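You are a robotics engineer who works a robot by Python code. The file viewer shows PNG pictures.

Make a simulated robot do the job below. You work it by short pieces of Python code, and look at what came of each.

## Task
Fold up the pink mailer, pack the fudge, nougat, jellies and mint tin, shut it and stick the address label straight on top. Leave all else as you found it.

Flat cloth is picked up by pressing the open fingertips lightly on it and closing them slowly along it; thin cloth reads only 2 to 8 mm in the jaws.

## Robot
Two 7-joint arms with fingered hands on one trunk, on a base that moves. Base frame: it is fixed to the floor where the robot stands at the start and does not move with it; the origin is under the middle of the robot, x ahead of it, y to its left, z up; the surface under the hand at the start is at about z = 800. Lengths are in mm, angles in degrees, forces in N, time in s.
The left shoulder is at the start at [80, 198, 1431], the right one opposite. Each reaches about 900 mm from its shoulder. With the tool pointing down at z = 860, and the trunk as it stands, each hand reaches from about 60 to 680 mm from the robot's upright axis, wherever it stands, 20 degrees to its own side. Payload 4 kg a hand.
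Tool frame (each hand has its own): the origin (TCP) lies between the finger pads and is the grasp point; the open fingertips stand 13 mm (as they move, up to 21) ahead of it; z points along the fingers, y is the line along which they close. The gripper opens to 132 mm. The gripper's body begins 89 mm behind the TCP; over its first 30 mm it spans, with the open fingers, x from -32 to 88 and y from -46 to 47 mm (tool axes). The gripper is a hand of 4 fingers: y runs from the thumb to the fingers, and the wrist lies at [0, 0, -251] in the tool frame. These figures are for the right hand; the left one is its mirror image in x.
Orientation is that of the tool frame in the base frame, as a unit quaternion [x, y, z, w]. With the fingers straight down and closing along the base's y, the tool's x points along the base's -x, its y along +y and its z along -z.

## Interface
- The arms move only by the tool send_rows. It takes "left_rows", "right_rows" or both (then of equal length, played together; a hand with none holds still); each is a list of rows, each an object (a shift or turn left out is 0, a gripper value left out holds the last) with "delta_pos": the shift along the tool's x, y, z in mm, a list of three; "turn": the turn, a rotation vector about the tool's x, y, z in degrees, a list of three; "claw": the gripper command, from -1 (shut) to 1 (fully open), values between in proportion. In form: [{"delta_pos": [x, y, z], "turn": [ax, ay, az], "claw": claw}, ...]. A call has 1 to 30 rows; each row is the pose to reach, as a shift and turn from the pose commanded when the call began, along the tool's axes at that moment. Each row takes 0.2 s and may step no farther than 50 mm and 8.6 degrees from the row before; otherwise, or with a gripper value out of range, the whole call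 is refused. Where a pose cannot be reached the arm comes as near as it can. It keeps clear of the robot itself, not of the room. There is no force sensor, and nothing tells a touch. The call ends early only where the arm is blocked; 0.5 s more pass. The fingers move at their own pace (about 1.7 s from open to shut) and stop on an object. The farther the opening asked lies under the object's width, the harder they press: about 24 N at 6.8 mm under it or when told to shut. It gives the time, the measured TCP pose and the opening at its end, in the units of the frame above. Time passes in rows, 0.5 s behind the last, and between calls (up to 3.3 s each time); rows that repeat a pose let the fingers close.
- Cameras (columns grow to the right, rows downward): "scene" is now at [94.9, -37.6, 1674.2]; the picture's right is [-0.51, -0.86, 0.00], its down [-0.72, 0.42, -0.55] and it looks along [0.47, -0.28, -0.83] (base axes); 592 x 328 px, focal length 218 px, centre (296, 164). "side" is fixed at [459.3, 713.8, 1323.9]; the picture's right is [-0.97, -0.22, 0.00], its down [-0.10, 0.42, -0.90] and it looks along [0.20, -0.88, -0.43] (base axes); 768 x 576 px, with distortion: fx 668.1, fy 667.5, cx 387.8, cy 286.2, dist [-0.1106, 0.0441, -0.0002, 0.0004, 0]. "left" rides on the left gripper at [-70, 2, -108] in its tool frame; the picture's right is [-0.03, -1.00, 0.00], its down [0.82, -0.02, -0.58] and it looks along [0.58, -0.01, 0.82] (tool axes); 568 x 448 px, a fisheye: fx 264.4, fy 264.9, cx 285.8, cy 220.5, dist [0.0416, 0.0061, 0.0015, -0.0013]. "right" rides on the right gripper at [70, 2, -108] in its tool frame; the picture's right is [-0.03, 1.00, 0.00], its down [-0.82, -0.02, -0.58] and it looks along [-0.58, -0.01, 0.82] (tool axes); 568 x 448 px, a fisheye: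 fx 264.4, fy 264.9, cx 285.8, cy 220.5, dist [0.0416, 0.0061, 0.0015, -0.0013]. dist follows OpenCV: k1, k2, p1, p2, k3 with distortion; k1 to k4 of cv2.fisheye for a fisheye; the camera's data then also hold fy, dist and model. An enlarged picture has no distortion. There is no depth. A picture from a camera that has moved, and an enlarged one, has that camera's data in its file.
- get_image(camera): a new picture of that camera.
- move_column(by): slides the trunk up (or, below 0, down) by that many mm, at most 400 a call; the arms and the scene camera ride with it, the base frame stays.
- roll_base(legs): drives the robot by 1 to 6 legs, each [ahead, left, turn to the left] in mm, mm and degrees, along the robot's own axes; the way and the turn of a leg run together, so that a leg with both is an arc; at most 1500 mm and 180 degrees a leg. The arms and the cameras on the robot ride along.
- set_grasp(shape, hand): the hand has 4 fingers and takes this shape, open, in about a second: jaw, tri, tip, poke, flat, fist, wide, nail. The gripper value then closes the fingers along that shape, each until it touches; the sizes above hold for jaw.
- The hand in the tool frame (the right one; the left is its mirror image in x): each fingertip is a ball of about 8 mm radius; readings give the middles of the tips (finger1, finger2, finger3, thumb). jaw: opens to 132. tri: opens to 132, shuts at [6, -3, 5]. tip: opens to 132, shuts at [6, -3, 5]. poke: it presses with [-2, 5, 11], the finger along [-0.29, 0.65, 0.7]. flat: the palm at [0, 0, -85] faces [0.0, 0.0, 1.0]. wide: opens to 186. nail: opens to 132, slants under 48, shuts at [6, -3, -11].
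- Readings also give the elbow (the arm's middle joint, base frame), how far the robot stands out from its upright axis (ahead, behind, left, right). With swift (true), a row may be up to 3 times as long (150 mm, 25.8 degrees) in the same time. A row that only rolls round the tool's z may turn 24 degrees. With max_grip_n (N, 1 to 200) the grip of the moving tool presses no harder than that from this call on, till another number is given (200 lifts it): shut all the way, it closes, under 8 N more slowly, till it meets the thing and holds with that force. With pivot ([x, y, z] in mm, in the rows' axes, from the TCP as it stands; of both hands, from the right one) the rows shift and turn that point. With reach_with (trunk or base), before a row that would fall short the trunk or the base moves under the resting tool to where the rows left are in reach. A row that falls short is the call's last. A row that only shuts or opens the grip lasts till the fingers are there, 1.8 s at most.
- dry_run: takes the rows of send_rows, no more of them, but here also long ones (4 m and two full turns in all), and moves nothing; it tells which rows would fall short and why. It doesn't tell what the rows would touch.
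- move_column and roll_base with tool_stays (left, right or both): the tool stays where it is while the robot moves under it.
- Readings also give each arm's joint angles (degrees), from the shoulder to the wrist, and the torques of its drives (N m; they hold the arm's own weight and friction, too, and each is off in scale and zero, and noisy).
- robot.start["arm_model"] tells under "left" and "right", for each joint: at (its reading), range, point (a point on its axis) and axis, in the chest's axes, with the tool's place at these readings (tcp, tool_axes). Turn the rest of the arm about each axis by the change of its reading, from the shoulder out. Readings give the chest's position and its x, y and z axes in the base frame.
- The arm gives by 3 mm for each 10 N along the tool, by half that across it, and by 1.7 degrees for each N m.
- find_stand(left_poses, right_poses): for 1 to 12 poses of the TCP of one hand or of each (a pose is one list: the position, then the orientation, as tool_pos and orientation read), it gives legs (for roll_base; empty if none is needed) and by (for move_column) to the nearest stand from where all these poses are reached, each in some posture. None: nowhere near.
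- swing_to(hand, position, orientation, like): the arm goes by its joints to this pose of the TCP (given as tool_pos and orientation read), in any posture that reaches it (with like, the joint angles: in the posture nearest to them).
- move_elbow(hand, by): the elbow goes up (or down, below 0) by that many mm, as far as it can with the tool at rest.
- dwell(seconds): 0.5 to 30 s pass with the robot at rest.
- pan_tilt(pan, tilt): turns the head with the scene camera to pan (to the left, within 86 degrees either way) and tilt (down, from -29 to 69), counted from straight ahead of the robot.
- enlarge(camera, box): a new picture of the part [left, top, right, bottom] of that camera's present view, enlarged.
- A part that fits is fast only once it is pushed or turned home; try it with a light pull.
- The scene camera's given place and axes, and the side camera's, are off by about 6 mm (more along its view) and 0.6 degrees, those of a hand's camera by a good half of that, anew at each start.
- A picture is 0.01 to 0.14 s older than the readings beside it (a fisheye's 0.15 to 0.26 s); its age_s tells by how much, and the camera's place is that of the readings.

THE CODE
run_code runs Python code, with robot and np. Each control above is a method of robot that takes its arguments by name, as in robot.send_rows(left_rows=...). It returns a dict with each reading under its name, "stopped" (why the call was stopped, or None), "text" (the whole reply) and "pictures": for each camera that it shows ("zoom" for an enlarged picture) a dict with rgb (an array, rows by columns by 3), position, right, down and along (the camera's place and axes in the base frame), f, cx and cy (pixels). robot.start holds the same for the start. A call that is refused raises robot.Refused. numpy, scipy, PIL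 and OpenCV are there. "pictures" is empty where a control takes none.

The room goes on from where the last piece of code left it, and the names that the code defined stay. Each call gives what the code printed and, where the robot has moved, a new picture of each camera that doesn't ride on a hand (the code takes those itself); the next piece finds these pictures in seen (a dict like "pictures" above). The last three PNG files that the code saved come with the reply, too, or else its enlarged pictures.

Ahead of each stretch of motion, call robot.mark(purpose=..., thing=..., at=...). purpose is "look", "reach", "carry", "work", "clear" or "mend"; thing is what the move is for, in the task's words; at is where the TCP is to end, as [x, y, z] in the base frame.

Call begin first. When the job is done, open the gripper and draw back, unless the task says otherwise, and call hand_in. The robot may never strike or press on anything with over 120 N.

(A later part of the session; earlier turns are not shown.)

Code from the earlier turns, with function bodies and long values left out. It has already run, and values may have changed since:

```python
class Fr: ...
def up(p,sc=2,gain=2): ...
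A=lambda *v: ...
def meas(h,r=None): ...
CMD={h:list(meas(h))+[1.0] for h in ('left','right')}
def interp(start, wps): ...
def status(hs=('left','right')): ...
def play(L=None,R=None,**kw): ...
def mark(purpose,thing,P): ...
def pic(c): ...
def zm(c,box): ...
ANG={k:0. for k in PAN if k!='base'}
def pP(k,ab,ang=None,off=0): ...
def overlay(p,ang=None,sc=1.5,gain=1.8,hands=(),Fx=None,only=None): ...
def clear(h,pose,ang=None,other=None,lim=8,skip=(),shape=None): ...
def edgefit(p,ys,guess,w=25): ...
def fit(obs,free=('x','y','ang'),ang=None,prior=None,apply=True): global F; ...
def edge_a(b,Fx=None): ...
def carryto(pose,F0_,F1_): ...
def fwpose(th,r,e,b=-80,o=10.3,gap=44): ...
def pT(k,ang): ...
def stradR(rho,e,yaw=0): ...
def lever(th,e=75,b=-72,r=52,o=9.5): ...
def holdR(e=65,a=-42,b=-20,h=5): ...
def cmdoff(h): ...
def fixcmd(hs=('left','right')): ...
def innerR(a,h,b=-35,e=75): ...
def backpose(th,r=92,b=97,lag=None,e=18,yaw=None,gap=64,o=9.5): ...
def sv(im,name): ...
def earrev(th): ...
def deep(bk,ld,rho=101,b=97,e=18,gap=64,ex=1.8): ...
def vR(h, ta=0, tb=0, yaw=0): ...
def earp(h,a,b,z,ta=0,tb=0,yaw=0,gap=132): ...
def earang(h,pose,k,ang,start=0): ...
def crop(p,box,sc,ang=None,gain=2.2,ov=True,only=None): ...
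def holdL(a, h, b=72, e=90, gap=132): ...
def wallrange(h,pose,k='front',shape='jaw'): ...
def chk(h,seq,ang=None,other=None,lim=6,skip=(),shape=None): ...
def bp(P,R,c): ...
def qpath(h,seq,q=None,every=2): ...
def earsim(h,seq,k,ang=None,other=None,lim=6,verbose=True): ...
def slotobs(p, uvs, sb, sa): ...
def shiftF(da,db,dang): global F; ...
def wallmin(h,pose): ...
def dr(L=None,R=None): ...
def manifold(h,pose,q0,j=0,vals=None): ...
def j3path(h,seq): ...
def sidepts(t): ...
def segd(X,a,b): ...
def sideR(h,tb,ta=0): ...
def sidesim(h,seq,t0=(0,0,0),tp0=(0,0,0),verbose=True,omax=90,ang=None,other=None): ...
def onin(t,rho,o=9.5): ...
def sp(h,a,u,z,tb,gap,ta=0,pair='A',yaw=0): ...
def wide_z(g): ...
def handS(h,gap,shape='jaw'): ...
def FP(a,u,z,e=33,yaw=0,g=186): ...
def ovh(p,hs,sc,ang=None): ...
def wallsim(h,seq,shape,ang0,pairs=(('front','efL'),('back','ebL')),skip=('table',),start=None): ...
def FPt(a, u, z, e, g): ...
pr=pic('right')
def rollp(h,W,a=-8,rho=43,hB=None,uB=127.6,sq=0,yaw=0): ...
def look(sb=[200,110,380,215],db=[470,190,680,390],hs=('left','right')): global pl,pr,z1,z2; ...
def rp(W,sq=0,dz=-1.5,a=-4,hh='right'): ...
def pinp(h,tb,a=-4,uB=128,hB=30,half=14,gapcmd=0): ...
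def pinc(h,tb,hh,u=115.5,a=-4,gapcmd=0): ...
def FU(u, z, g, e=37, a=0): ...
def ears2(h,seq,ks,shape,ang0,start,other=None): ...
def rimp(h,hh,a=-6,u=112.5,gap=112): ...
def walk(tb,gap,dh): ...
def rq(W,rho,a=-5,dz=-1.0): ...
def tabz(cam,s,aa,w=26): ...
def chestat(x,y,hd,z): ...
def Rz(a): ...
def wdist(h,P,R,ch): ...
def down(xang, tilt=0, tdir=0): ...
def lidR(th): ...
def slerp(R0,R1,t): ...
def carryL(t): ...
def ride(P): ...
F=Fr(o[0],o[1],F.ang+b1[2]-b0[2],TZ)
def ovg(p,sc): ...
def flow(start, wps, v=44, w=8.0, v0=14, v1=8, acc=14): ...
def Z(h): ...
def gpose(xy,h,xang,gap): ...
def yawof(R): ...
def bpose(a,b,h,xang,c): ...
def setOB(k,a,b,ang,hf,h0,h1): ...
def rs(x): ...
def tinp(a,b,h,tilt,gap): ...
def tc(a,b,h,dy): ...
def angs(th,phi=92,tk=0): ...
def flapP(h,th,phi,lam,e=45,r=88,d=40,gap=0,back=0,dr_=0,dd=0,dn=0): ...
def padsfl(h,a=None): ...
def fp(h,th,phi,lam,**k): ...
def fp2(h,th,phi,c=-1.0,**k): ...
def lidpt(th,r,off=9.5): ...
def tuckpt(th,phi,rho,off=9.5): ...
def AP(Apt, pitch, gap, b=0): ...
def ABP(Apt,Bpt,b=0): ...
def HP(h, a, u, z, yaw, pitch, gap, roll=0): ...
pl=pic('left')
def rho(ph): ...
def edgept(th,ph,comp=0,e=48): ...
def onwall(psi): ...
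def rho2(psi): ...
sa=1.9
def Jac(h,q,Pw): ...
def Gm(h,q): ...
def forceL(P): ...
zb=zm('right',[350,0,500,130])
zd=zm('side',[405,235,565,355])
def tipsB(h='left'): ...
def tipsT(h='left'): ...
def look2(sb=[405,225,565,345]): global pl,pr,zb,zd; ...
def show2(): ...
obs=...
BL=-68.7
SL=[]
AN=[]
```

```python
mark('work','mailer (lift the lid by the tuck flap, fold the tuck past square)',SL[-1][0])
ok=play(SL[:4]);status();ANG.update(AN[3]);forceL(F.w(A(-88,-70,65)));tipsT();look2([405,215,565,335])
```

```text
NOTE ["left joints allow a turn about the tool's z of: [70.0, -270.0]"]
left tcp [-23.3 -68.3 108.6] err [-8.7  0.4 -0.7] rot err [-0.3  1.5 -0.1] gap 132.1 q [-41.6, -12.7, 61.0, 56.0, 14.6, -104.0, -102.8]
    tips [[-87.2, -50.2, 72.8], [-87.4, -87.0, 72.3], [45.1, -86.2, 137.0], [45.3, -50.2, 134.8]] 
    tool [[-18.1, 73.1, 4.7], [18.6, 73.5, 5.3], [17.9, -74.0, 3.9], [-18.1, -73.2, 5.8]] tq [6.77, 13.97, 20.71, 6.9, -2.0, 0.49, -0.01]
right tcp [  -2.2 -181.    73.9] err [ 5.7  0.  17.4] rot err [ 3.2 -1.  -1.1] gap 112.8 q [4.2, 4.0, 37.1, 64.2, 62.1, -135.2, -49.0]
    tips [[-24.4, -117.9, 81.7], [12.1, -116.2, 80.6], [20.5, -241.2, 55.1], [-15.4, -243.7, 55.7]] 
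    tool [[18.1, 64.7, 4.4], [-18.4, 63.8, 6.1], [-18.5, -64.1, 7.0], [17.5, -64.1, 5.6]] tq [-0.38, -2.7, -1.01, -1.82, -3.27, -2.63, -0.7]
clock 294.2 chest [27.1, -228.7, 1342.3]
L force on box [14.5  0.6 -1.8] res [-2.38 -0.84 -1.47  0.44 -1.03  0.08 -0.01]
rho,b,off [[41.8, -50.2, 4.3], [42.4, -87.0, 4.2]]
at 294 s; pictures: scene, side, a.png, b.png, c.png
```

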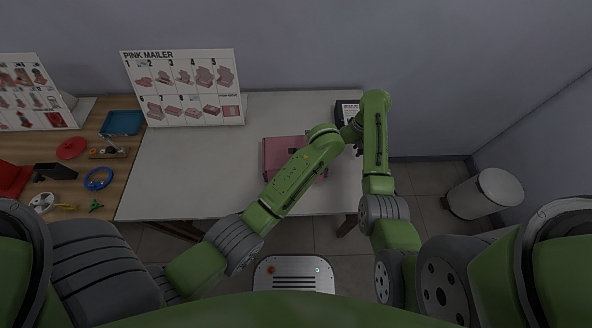

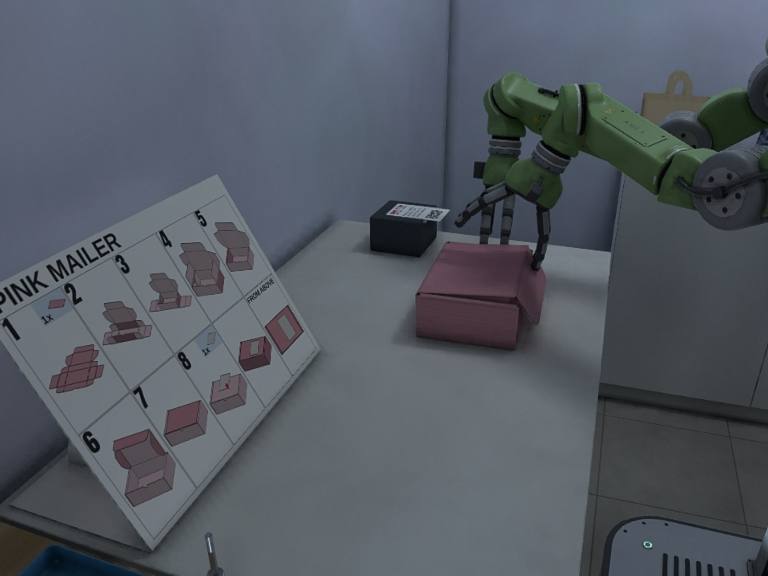

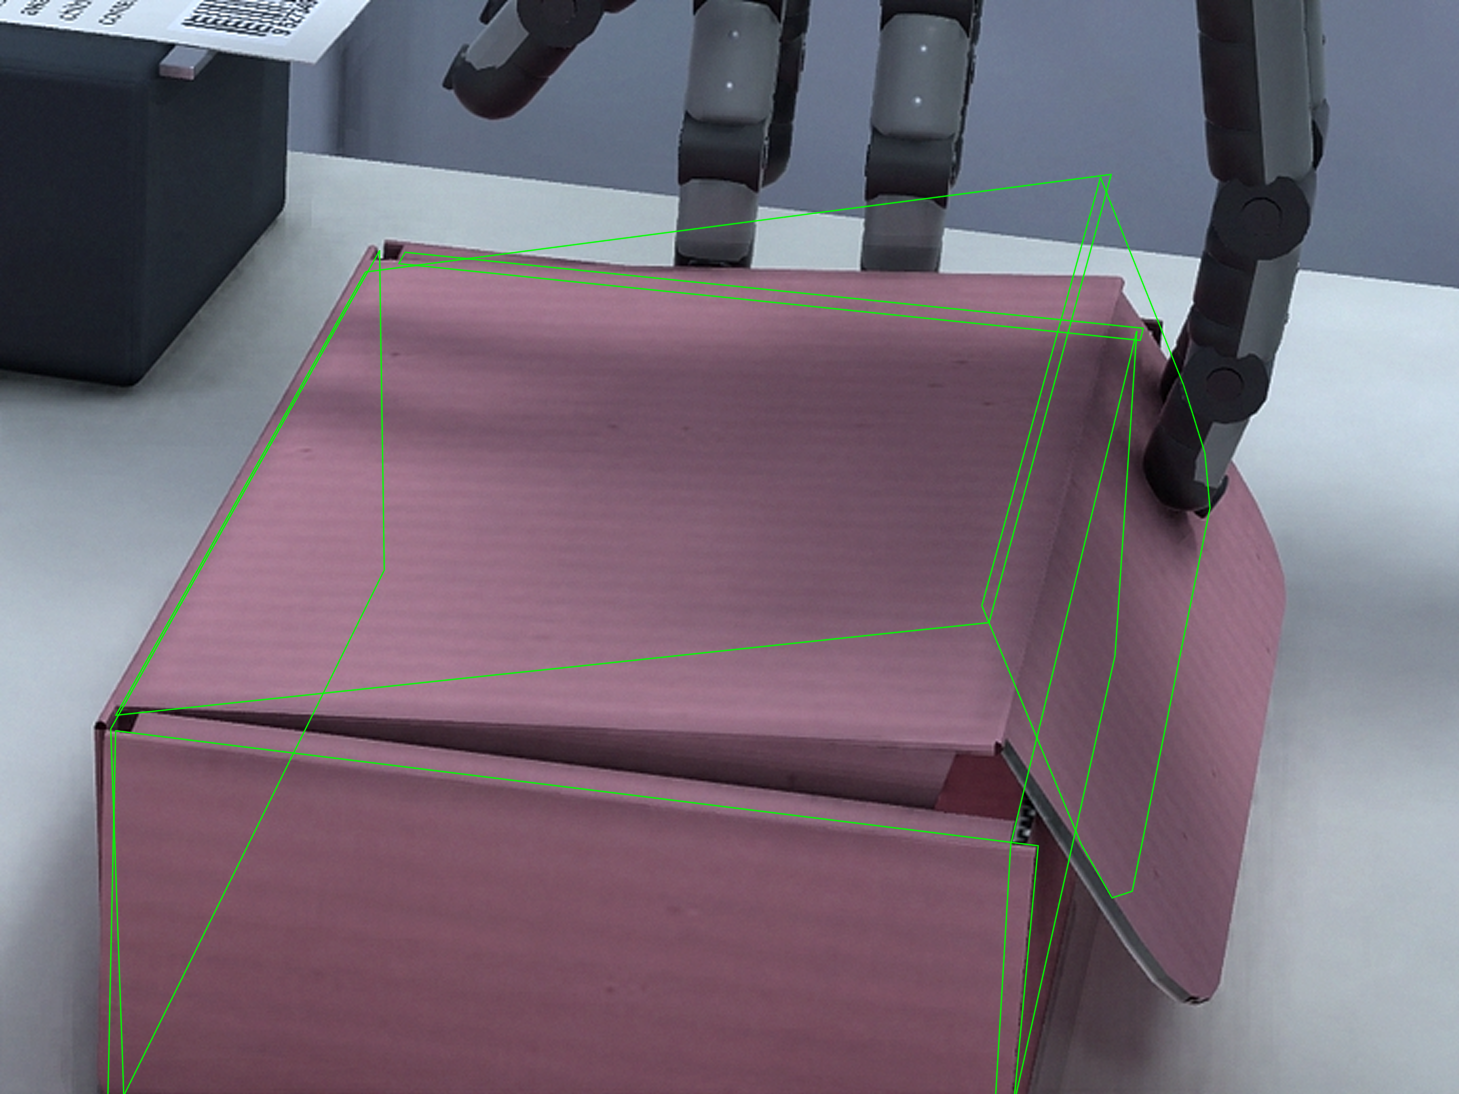

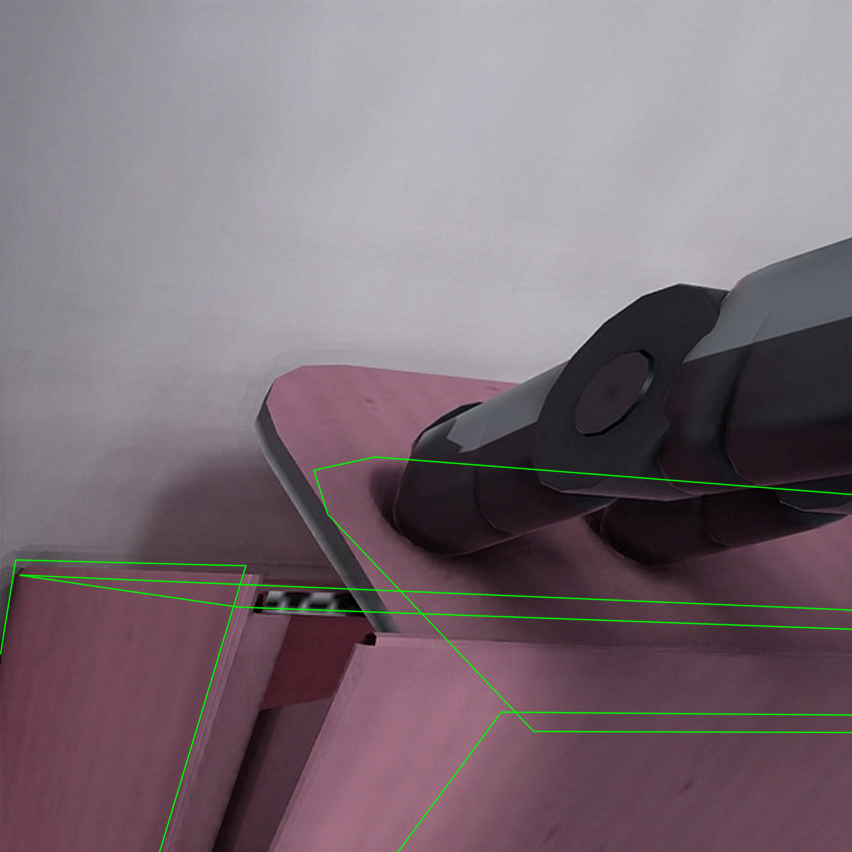

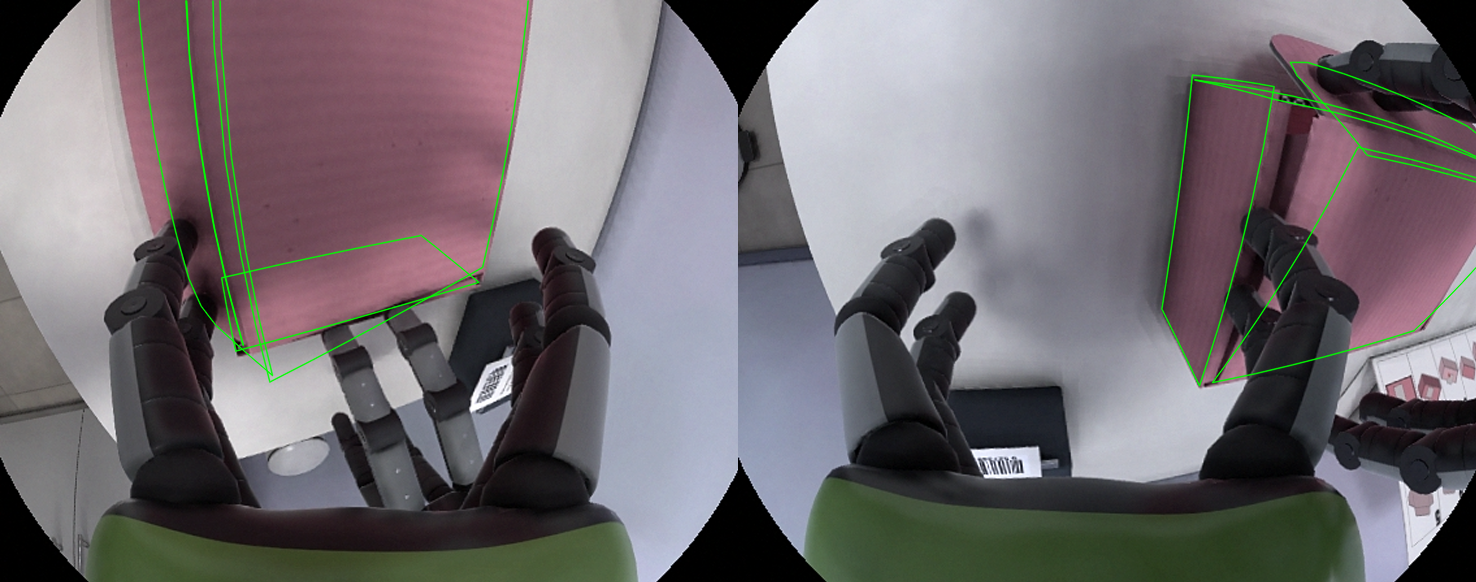

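```python
SL=[];AN=[]
for th,psi,bk,r,pit,df in [(86.5,140,87,27,27,(6,0)),(87.5,137,88.5,36,27,(5,-1)),(88,137,90,46,27,(4.5,-1)),(88,140,90.5,53.5,27,(5,-1)),(88,148,90.5,55,27,(7,-1.5)),
                           (88,156,90.5,54.5,27.5,(8.5,-1.5)),(88,163,90.5,54,28,(9.5,-1)),(88,169,90.5,53.4,28.5,(10,-1)),(88,172.5,90.5,53,29,(10,-1))]:
    ANG['back']=bk;B=tuckpt(th,psi-th,r,off=7.8);SL.append(AP(B+A(df[0],0,df[1]),pit,132,BL));AN.append(angs(th,89,psi-th))
    print(B.round(1),clear('left',SL[-1],AN[-1],other=meas('right')+(CMD['right'][2],),lim=12,skip=('tuck',)))
qpath('left',SL)
mark('mend','mailer (crease the tuck flap against the front wall)',SL[-1][0])
ok=play(SL);status();ANG.update(AN[-1]);forceL(F.w(A(-82,-70,25)));tipsT();look2([405,230,565,350])
```

```text
[-92.8   0.   65.9] {'front': (2.7, '+tip')}
[-101.8    0.    58. ] {'hand': (25.0, '-m', '+m')}
[-110.5    0.    49.4] {'hand': (21.4, '-d', '+m')}
[-114.4    0.    41.8] {'hand': (19.5, '-d', '+m')}
[-109.8    0.    35.2] {'hand': (19.8, '-d', '+m')}
[-103.3    0.    31.1] {'front': (9.6, '+tip'), 'hand': (19.4, '-m', '+m')}
[-97.3   0.   28.4] {'front': (2.5, '+tip'), 'hand': (20.4, '-m', '+m')}
[-91.9   0.   26.8] {'front': (-3.4, '+tip'), 'lid': (10.6, '+m'), 'hand': (21.3, '-m', '+m')}
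[-88.7   0.   26.2] {'front': (-6.6, '+tip'), 'lid': (8.0, '+m'), 'hand': (21.8, '-m', '+m')}
left q min [ -44.  -16.   54.   55.    7. -102. -104.] max [ -42.  -11.   60.   58.   12.  -93. -101.] end [ -42.  -11.   54.   55.    7.  -93. -104.] worst 0.0
NOTE ["left joints allow a turn about the tool's z of: [60.0, -270.0]"]
left tcp [-25.9 -71.9  76.3] err [-9.5 -3.2 10.8] rot err [-0.4  3.7 -0.7] gap 132.1 q [-41.8, -11.3, 56.9, 54.2, 12.4, -98.2, -104.4]
    tips [[-102.8, -53.3, 39.8], [-103.5, -88.9, 40.2], [42.4, -90.3, 104.5], [43.2, -52.9, 103.6]] 
    tool [[-17.9, 85.2, 0.0], [17.7, 85.4, -0.3], [17.9, -74.0, 3.9], [-19.6, -74.0, 4.6]] tq [6.94, 6.27, 7.94, 1.9, -1.75, 1.51, 0.15]
right tcp [  -4.2 -179.4   72.8] err [ 3.7  1.6 16.3] rot err [ 3.  -0.7 -1.3] gap 111.3 q [4.0, 4.3, 36.9, 63.8, 61.8, -135.1, -48.6]
    tips [[-26.1, -117.1, 80.1], [9.8, -115.5, 80.3], [18.3, -239.8, 54.1], [-17.7, -242.2, 54.9]] 
    tool [[18.1, 63.7, 4.5], [-17.8, 63.2, 4.8], [-18.5, -64.1, 7.0], [17.5, -64.1, 5.6]] tq [-0.29, -3.69, -1.0, -1.65, -3.28, -2.98, -0.94]
clock 296.5 chest [25.2, -227.2, 1342.0]
L force on box [ 19.7  -2.8 -25.8] res [-2.12 -0.57  1.89 -0.87 -0.9   0.08  0.02]
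rho,b,off [[41.4, -53.3, 23.5], [41.0, -88.9, 24.3]]
at 296 s; pictures: scene, side, a.png, b.png, c.png
```

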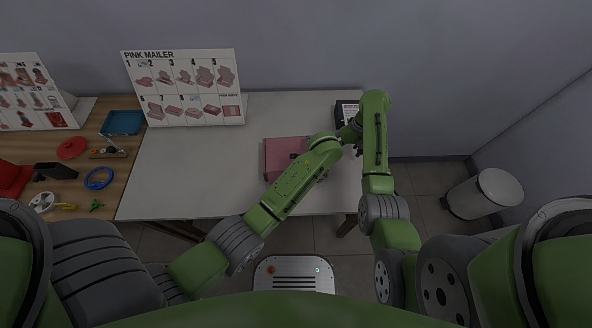

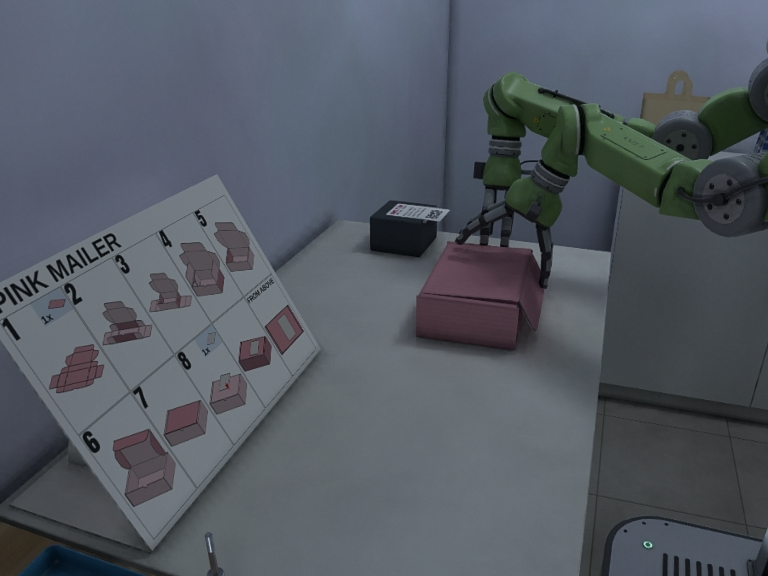

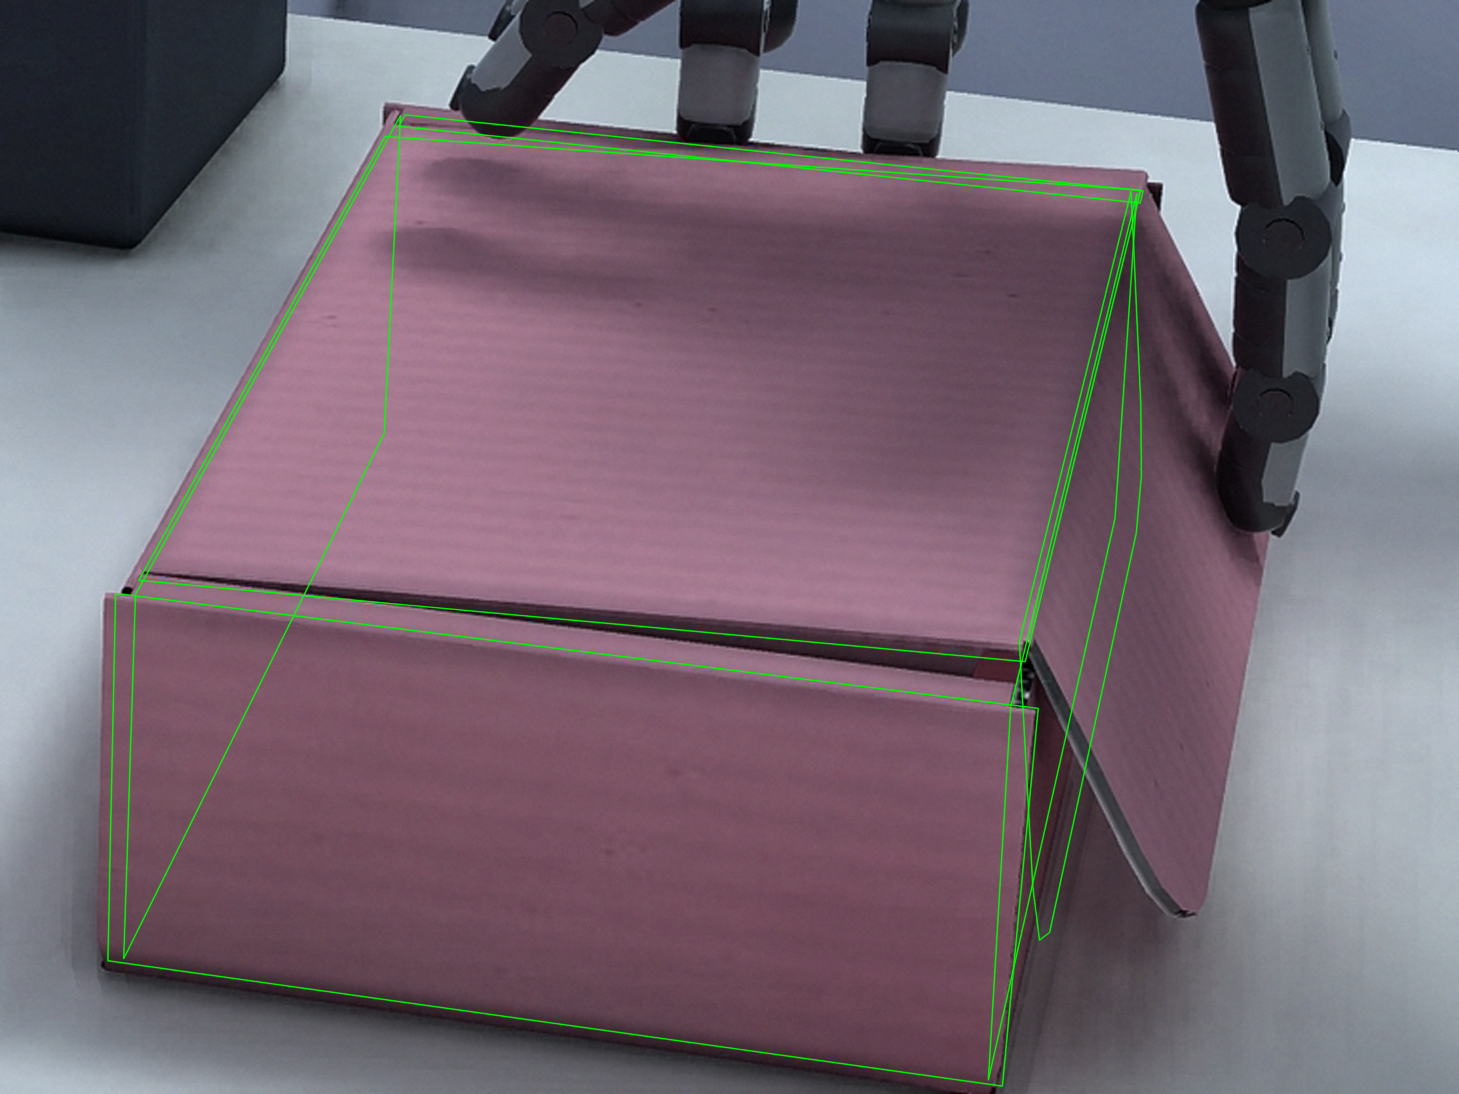

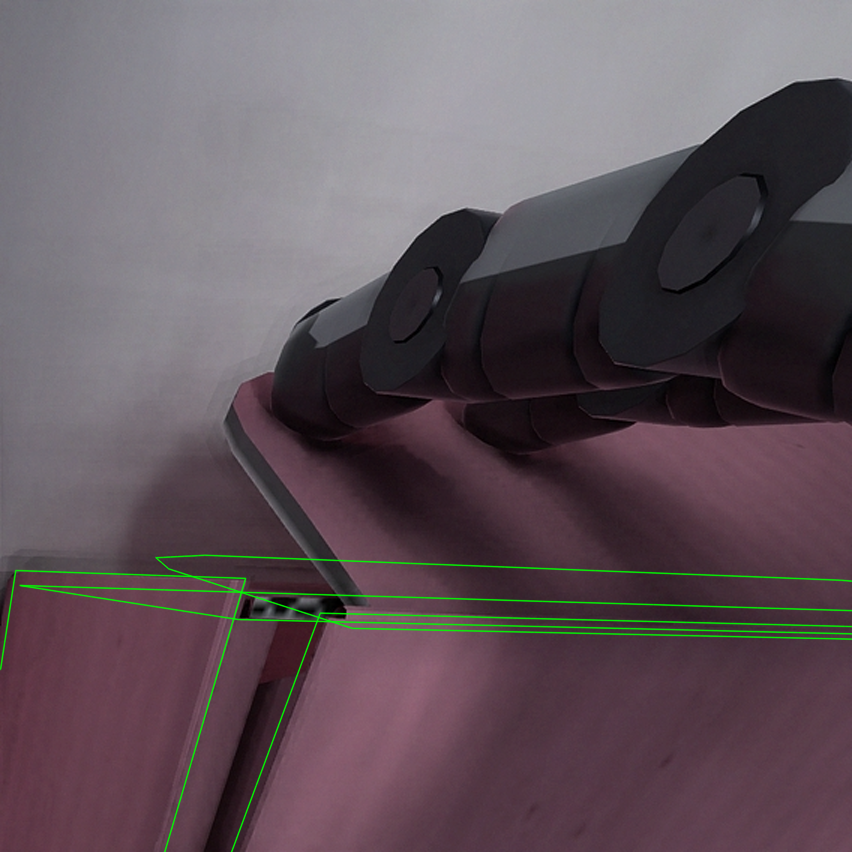

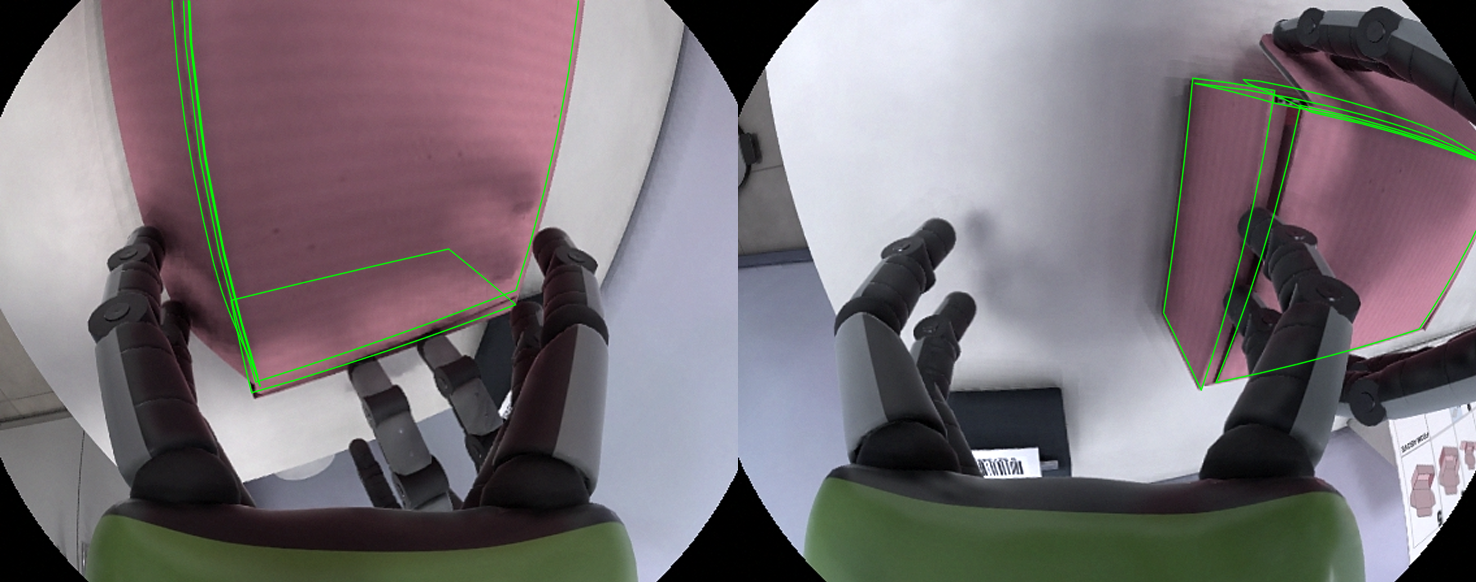

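```python
pts=[(-90,31,28),(-102,38,27),(-113,44,24.5),(-123,54,21),(-129,71,16),(-130,96,10.5),(-126,124,5.5),(-121,148,2),(-117,163,0)]
SL=[AP(A(a,0,z),p,132,BL) for a,z,p in pts]
chk('left',SL,angs(88,89,20),other=meas('right')+(CMD['right'][2],),lim=8,skip=('tuck',));qpath('left',SL)
mark('mend','mailer (let the lid and tuck flap rise)',SL[-1][0])
ok=play(SL);status();ANG.update(back=90,front=88);ANG.update(angs(63,89,20));look2([405,185,585,335])
```

```text
0 [-27. -69.  70.] {'front': (4.8, '+tip'), 'hand': (19.7, '-m', '+m')}
1 [-38. -69.  76.] {'hand': (19.3, '-m', '+m')}
2 [-48. -69.  79.] {'hand': (18.0, '-d', '+m')}
3 [-56. -69.  85.] {'hand': (17.4, '-d', '+m')}
4 [-59. -69.  96.] {'hand': (17.7, '-tip', '+m')}
5 [-58. -69. 114.] {'hand': (20.0, '-tip', '+m')}
6 [-53. -69. 136.] {'hand': (24.3, '-tip', '+m')}
left q min [ -44.  -15.   56.   29.    8. -134. -103.] max [-34.   4.  72.  56.  50. -95. -92.] end [ -34.    4.   72.   29.   50. -134.  -92.] worst 0.0
NOTE ["left joints allow a turn about the tool's z of: [100.0, -270.0]"]
left tcp [-43.2 -69.5 168.4] err [-0.2 -0.8  0.4] rot err [ 0.2  0.2 -0.3] gap 132.1 q [-34.3, 2.8, 72.8, 30.9, 50.6, -135.5, -90.5]
    tips [[-117.8, -51.2, 163.6], [-116.9, -86.1, 164.0], [30.7, -87.8, 164.2], [30.9, -50.3, 163.6]] 
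    tool [[-17.8, 74.7, 5.1], [17.1, 73.6, 4.6], [17.9, -74.0, 3.9], [-19.6, -74.0, 4.6]] tq [0.13, 12.92, 17.49, 5.16, 0.11, -0.19, 0.05]
right tcp [  -2.1 -180.1   71.4] err [ 5.8  0.9 14.9] rot err [ 3.4 -0.8 -0.5] gap 112.5 q [4.3, 4.0, 37.3, 64.0, 62.7, -135.7, -49.2]
    tips [[-25.0, -117.8, 78.9], [11.2, -115.3, 79.1], [21.2, -240.0, 52.3], [-14.8, -242.9, 53.0]] 
    tool [[18.2, 64.0, 4.9], [-18.1, 63.8, 5.3], [-18.5, -64.1, 7.0], [17.5, -64.1, 5.6]] tq [-0.46, -0.48, -0.77, -1.81, -3.44, -1.73, -0.42]
clock 298.8 chest [29.4, -228.9, 1341.4]
at 299 s; pictures: scene, side, a.png, b.png, c.png
```

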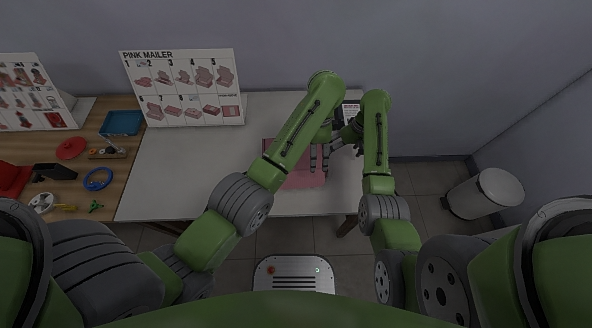

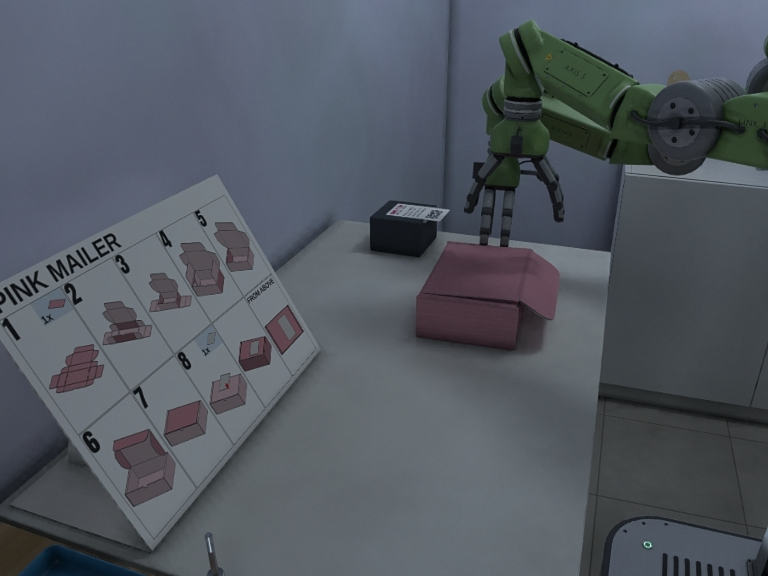

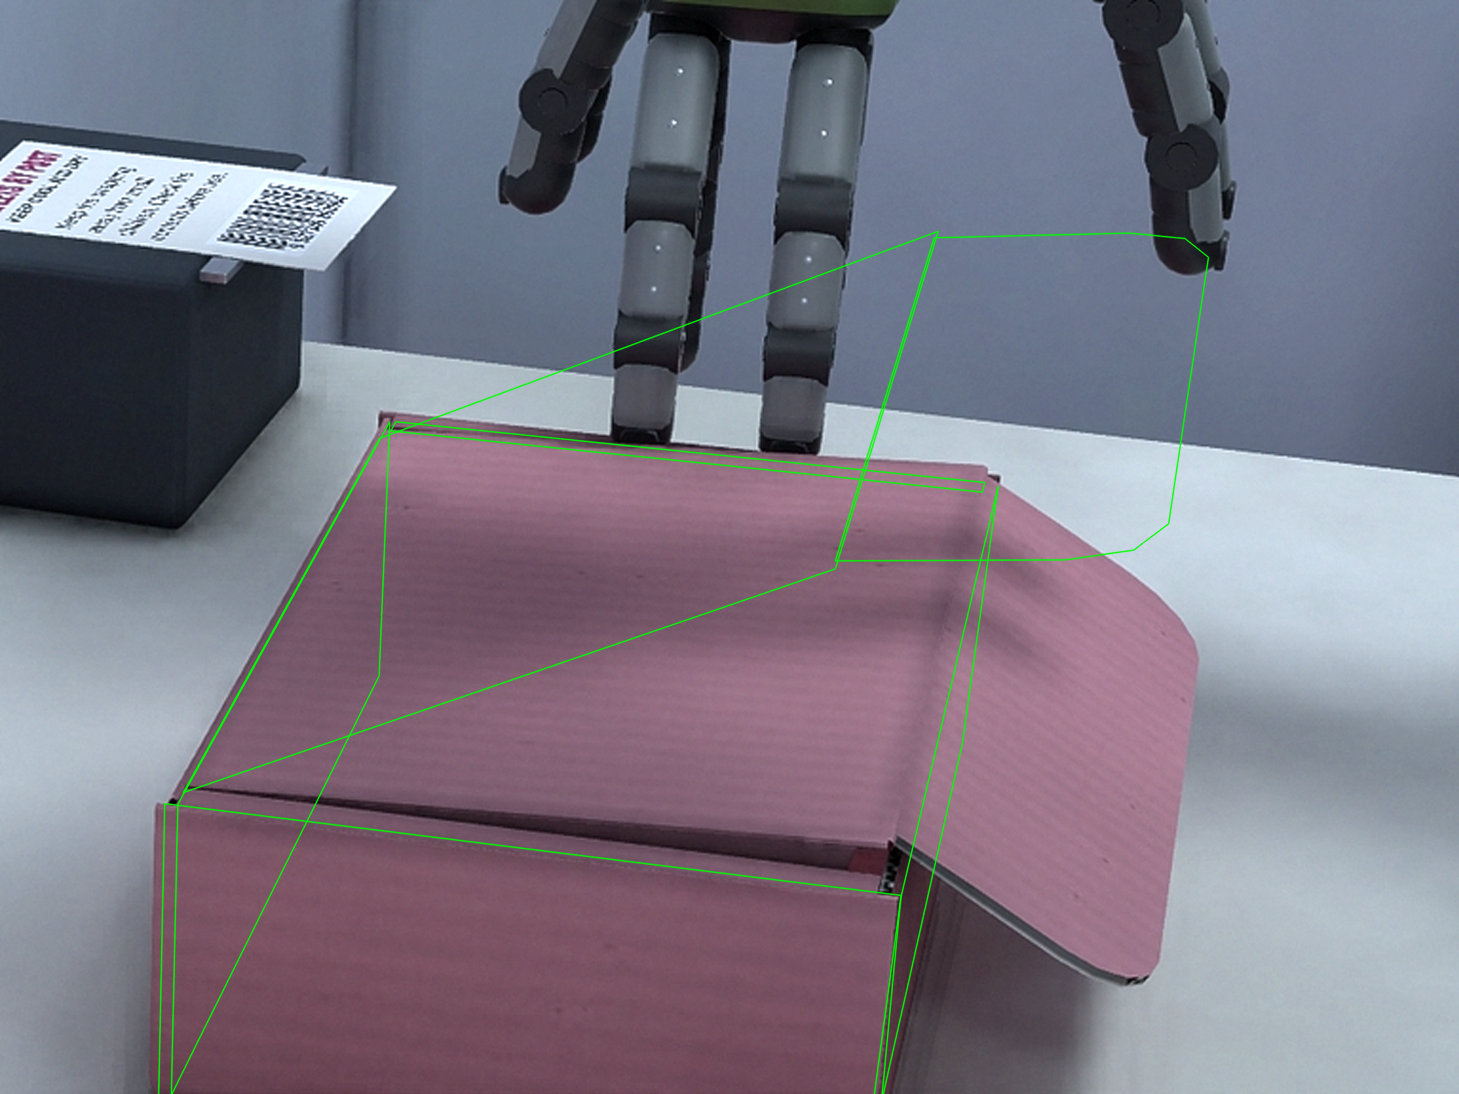

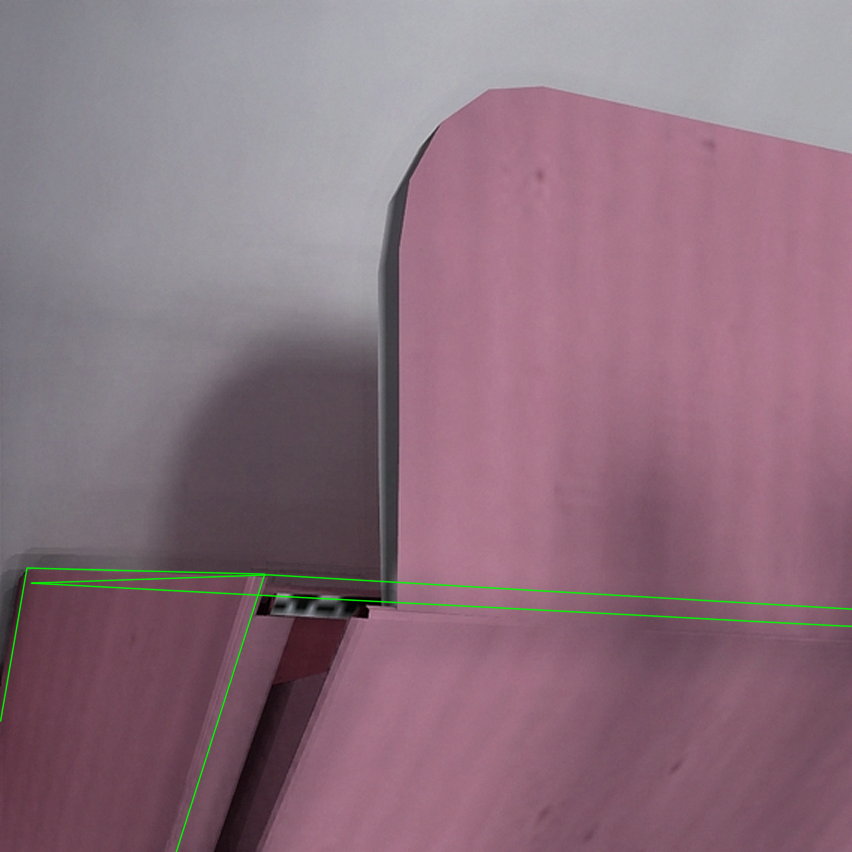

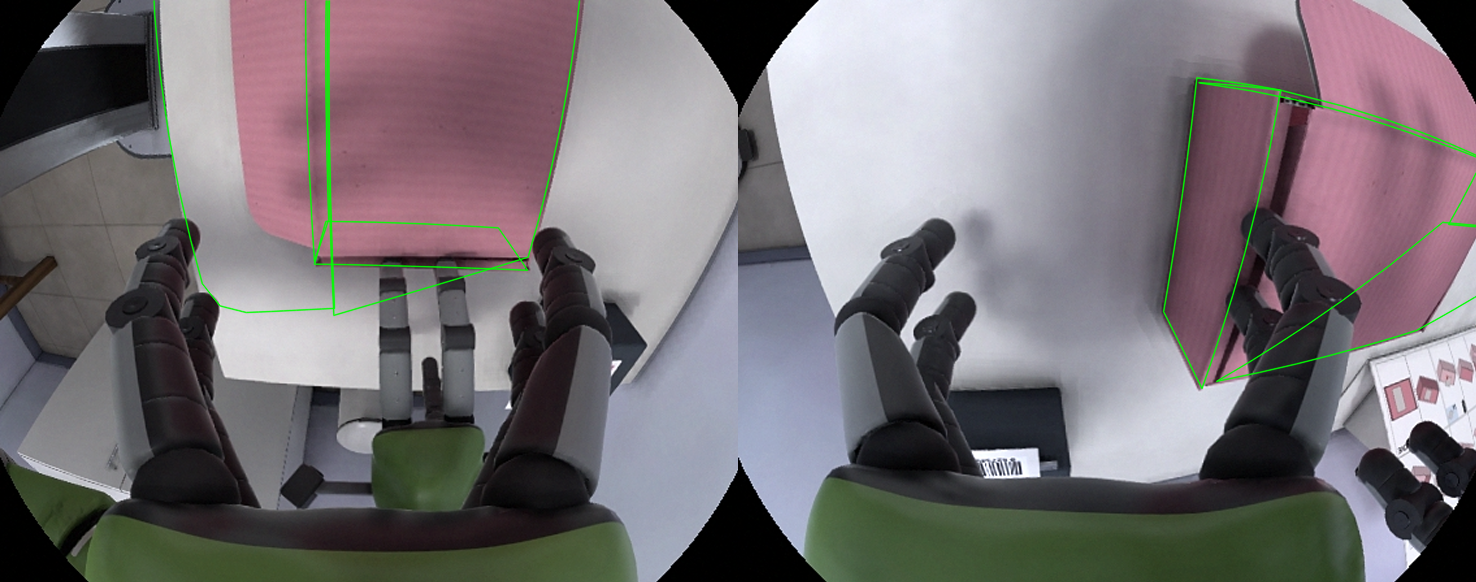

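```python
obs=[(zd,A(157,804)/sa,'outL',(77.5,189.5),3),(zd,A(899,897)/sa,'outL',(-77.5,189.5),3),
(zd,A(380,412)/sa,'outR',(77.5,-189.5),3),(zd,A(999,476)/sa,'outR',(-77.5,-189.5),1.5),(zd,A(888,891)/sa,'front',(-147,115),1.5),(zd,A(173,801)/sa,'back',(147.5,115),1.5),
(zd,A(898,838)/sa,'tuck',(297.5,102),3),(zd,A(987,467)/sa,'lid',(297.5,-106.5),3),(zd,A(1159,965)/sa,'tuck',(362,83),3),(zd,A(1198,657)/sa,'tuck',(362,-83),3),
(zb,A(398,607)/1.5,'tuck',(297.5,-102),3),(zb,A(275,594)/1.5,'front',(-147,-115),3),(zb,A(266,575)/1.5,'outR',(-77.5,-189.5),0),(zb,A(20,569)/1.5,'outR',(-77.5,-118),3),(zb,A(542,87)/1.5,'tuck',(362,-83),3),
(pl,A(315,265)/1.3,'outR',(-77.5,-189.5),3),(pl,A(529,270)/1.3,'outR',(77.5,-189.5),3)]
ANG.update(lid=88,tuck=33,front=91)
fit(obs,free=('x','y','ang','back','front','lid','tuck'))
print('theta',ANG['lid']+ANG['back']-90, pP('tuck',[(362,0),(297.5,0)],off=1.5).round(1),pP('front',[(-147,0)],off=3).round(1),pP('lid',[(147.5,0)],off=1.5).round(1))
print(tipsB('right').round(1))
zl=zm('left',[270,175,380,245]);sv(up(zl,2.2,1.8),'a.png')
zr=zm('right',[350,130,460,300]);sv(up(zr,1.6,2.6),'b.png')
zs=zm('side',[470,225,525,255]);sv(up(zs,1.6,2.2),'c.png')
```

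```text
{'x': 541.1, 'y': -298.0, 'ang': -3.0, 'back': 90.5, 'front': 91.5, 'lid': 86.9, 'tuck': 33.0} resid mm [1.9 1.7 0.8 1.2 1.6 1.4 1.1 1.4 0.3 0.8 1.4 0.4 1.6 0.3 3.  0.6 1.7]
theta 87.42704751434766 [[-129.6    0.    46.6]
 [ -74.     0.    79.2]] [[-76.1   0.   72. ]] [[75.9  0.  72.5]]
[[ -25.5 -119.5   78.9]
 [  10.7 -116.9   79.1]
 [  20.7 -241.6   52.3]
 [ -15.2 -244.5   53. ]]
at 299 s; pictures: a.png, b.png, c.png
```

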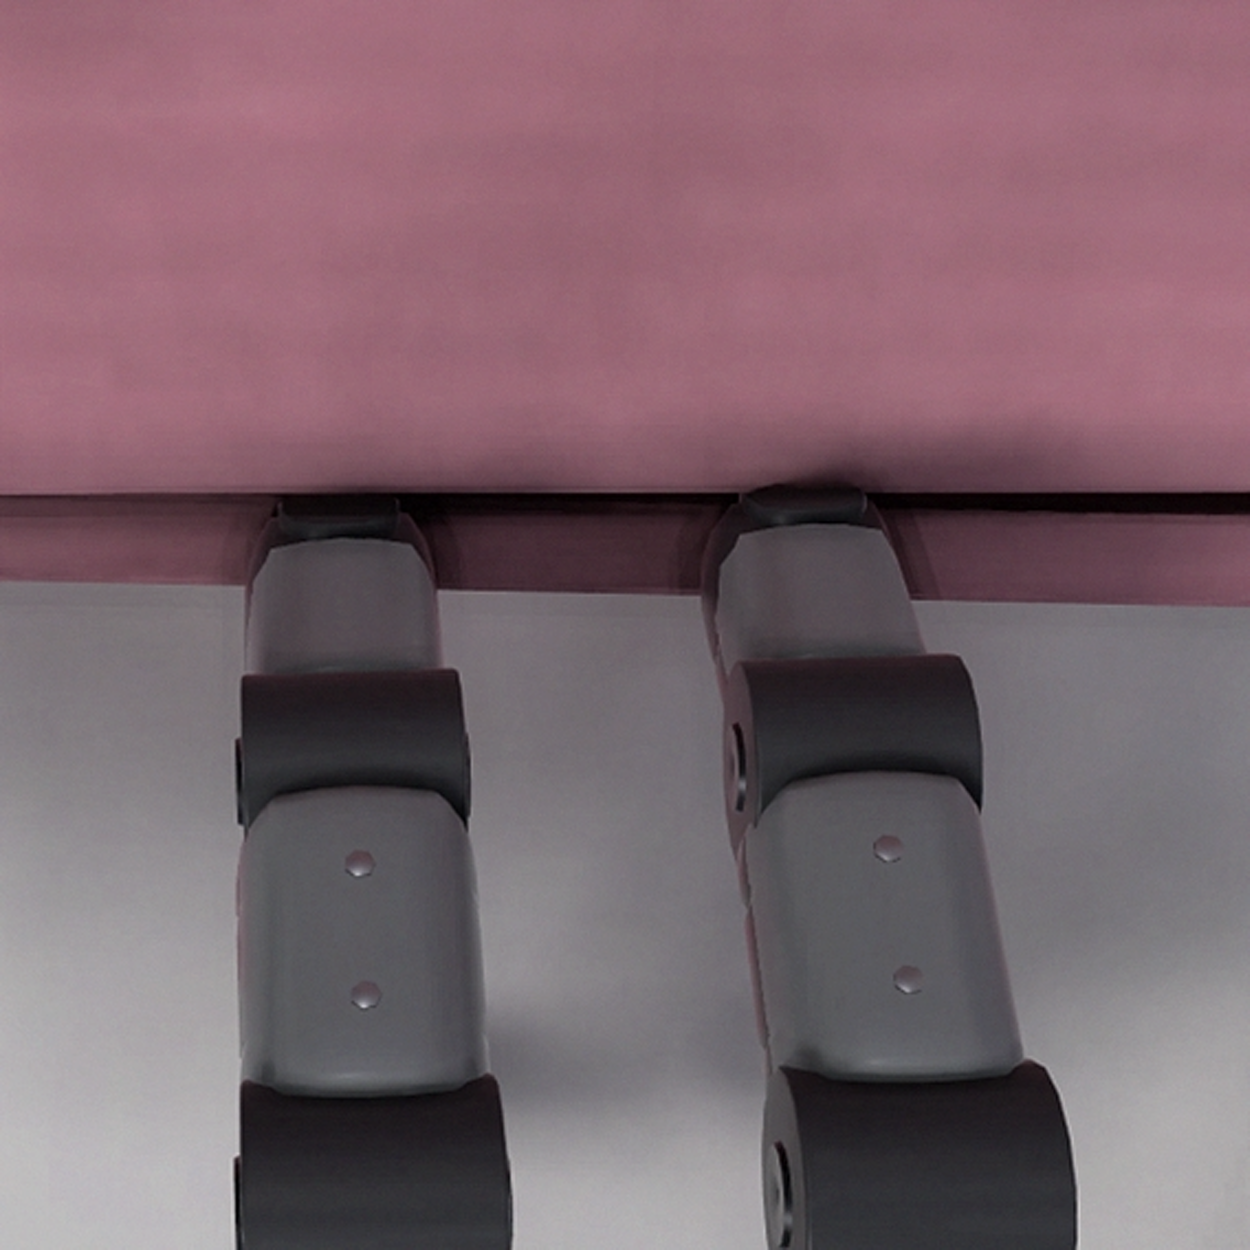

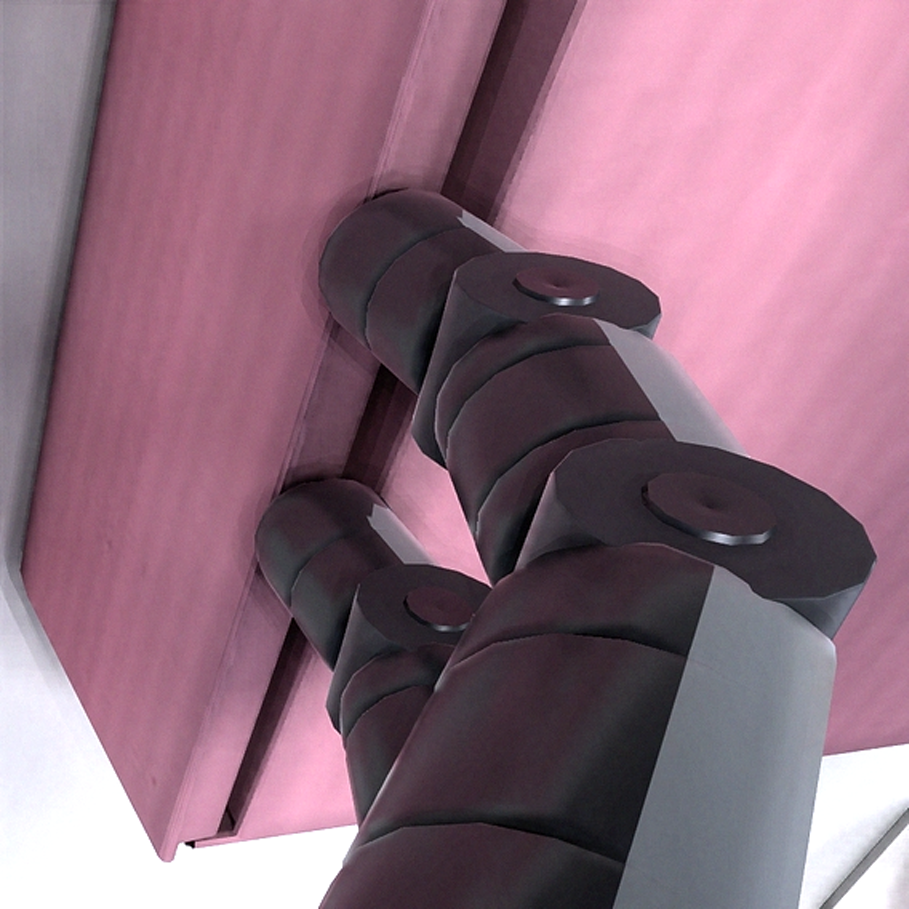

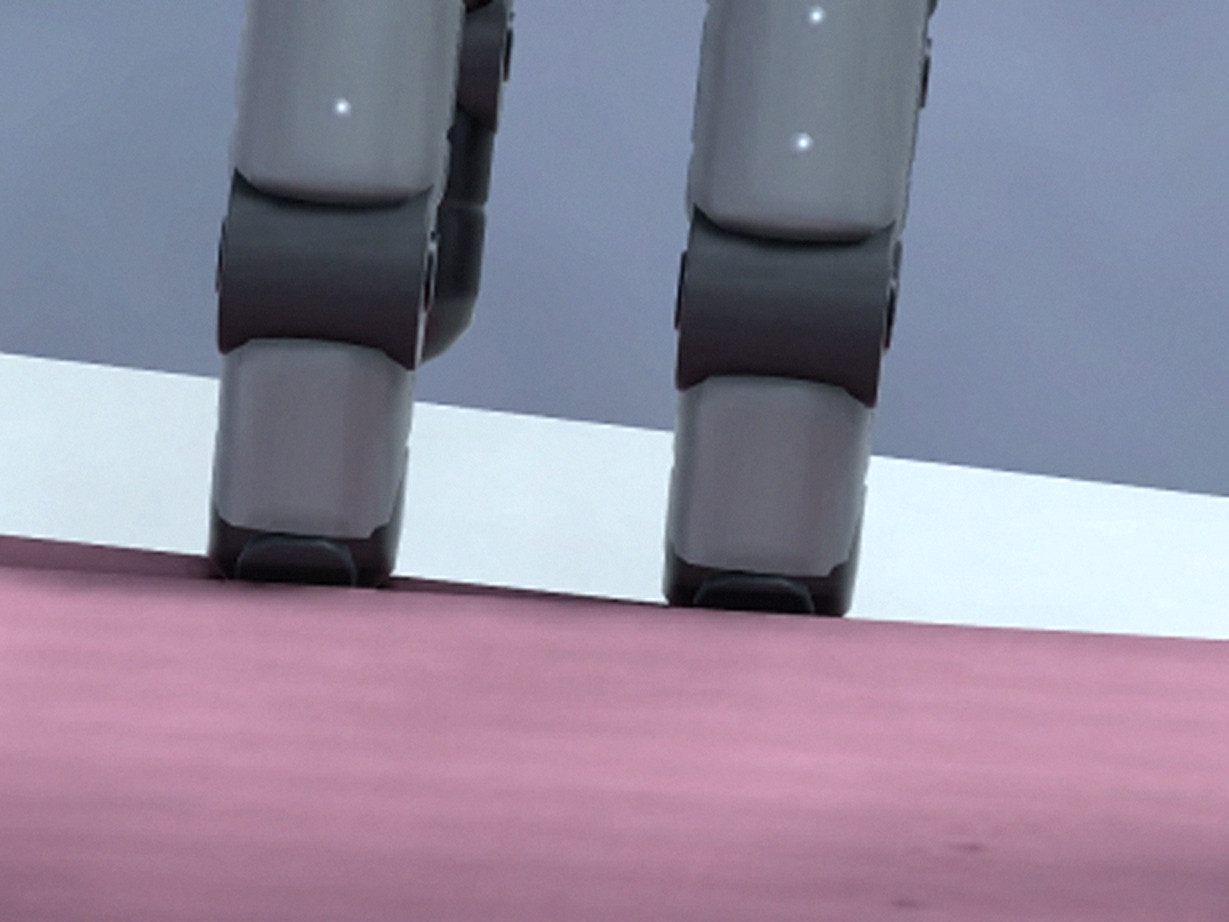

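```python
print(F.l(CMD['right'][0]+CMD['right'][1]@A(0,64,5)).round(1))
SR=interp(CMD['right'],[sp('right',-9,118.8,76,8,112)+(16,),sp('right',-7,119.3,85.5,8,112)+(12,),sp('right',-6,119.3,83.5,8,112)+(12,),sp('right',-6,119.2,74,8,112)+(12,),sp('right',-6,119,64,8,112)+(12,)])
mark('mend','mailer (reseat the steadying fingers clear of the lid)',SR[-1][0])
ok=play(R=SR);status();look2([405,185,585,335])
```

```text
[ -13.6 -118.7   60.5]
NOTE ["right joints allow a turn about the tool's z of: [230.0, -130.0]"]
left tcp [-43.7 -72.8 169.1] err [-0.3 -2.5  1.1] rot err [ 0.3  0.  -0.3] gap 132.1 q [-34.3, 2.7, 72.7, 31.0, 50.5, -135.4, -90.6]
    tips [[-118.3, -54.5, 164.1], [-117.4, -89.4, 164.4], [30.2, -91.1, 165.1], [30.4, -53.6, 164.6]] 
    tool [[-17.8, 74.7, 5.1], [17.1, 73.6, 4.6], [17.9, -74.0, 3.9], [-19.6, -74.0, 4.6]] tq [0.98, 12.41, 18.28, 5.67, 0.15, -0.2, -0.04]
right tcp [  -3.2 -189.3   73. ] err [ 2.8 -6.2 13. ] rot err [ 2.6 -0.2  0.4] gap 108.3 q [4.3, 3.5, 38.4, 63.5, 61.7, -135.8, -45.6]
    tips [[-21.6, -130.2, 79.3], [14.3, -127.2, 80.3], [15.9, -250.9, 54.4], [-20.1, -251.4, 55.7]] 
    tool [[17.9, 59.4, 4.6], [-18.0, 62.3, 4.3], [-18.5, -64.1, 7.0], [17.5, -64.1, 5.6]] tq [-2.51, 2.51, 1.71, -0.06, 0.1, 0.17, 0.07]
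clock 300.3 chest [29.1, -230.9, 1340.9]
at 300 s; pictures: scene, side, a.png, b.png, c.png
```

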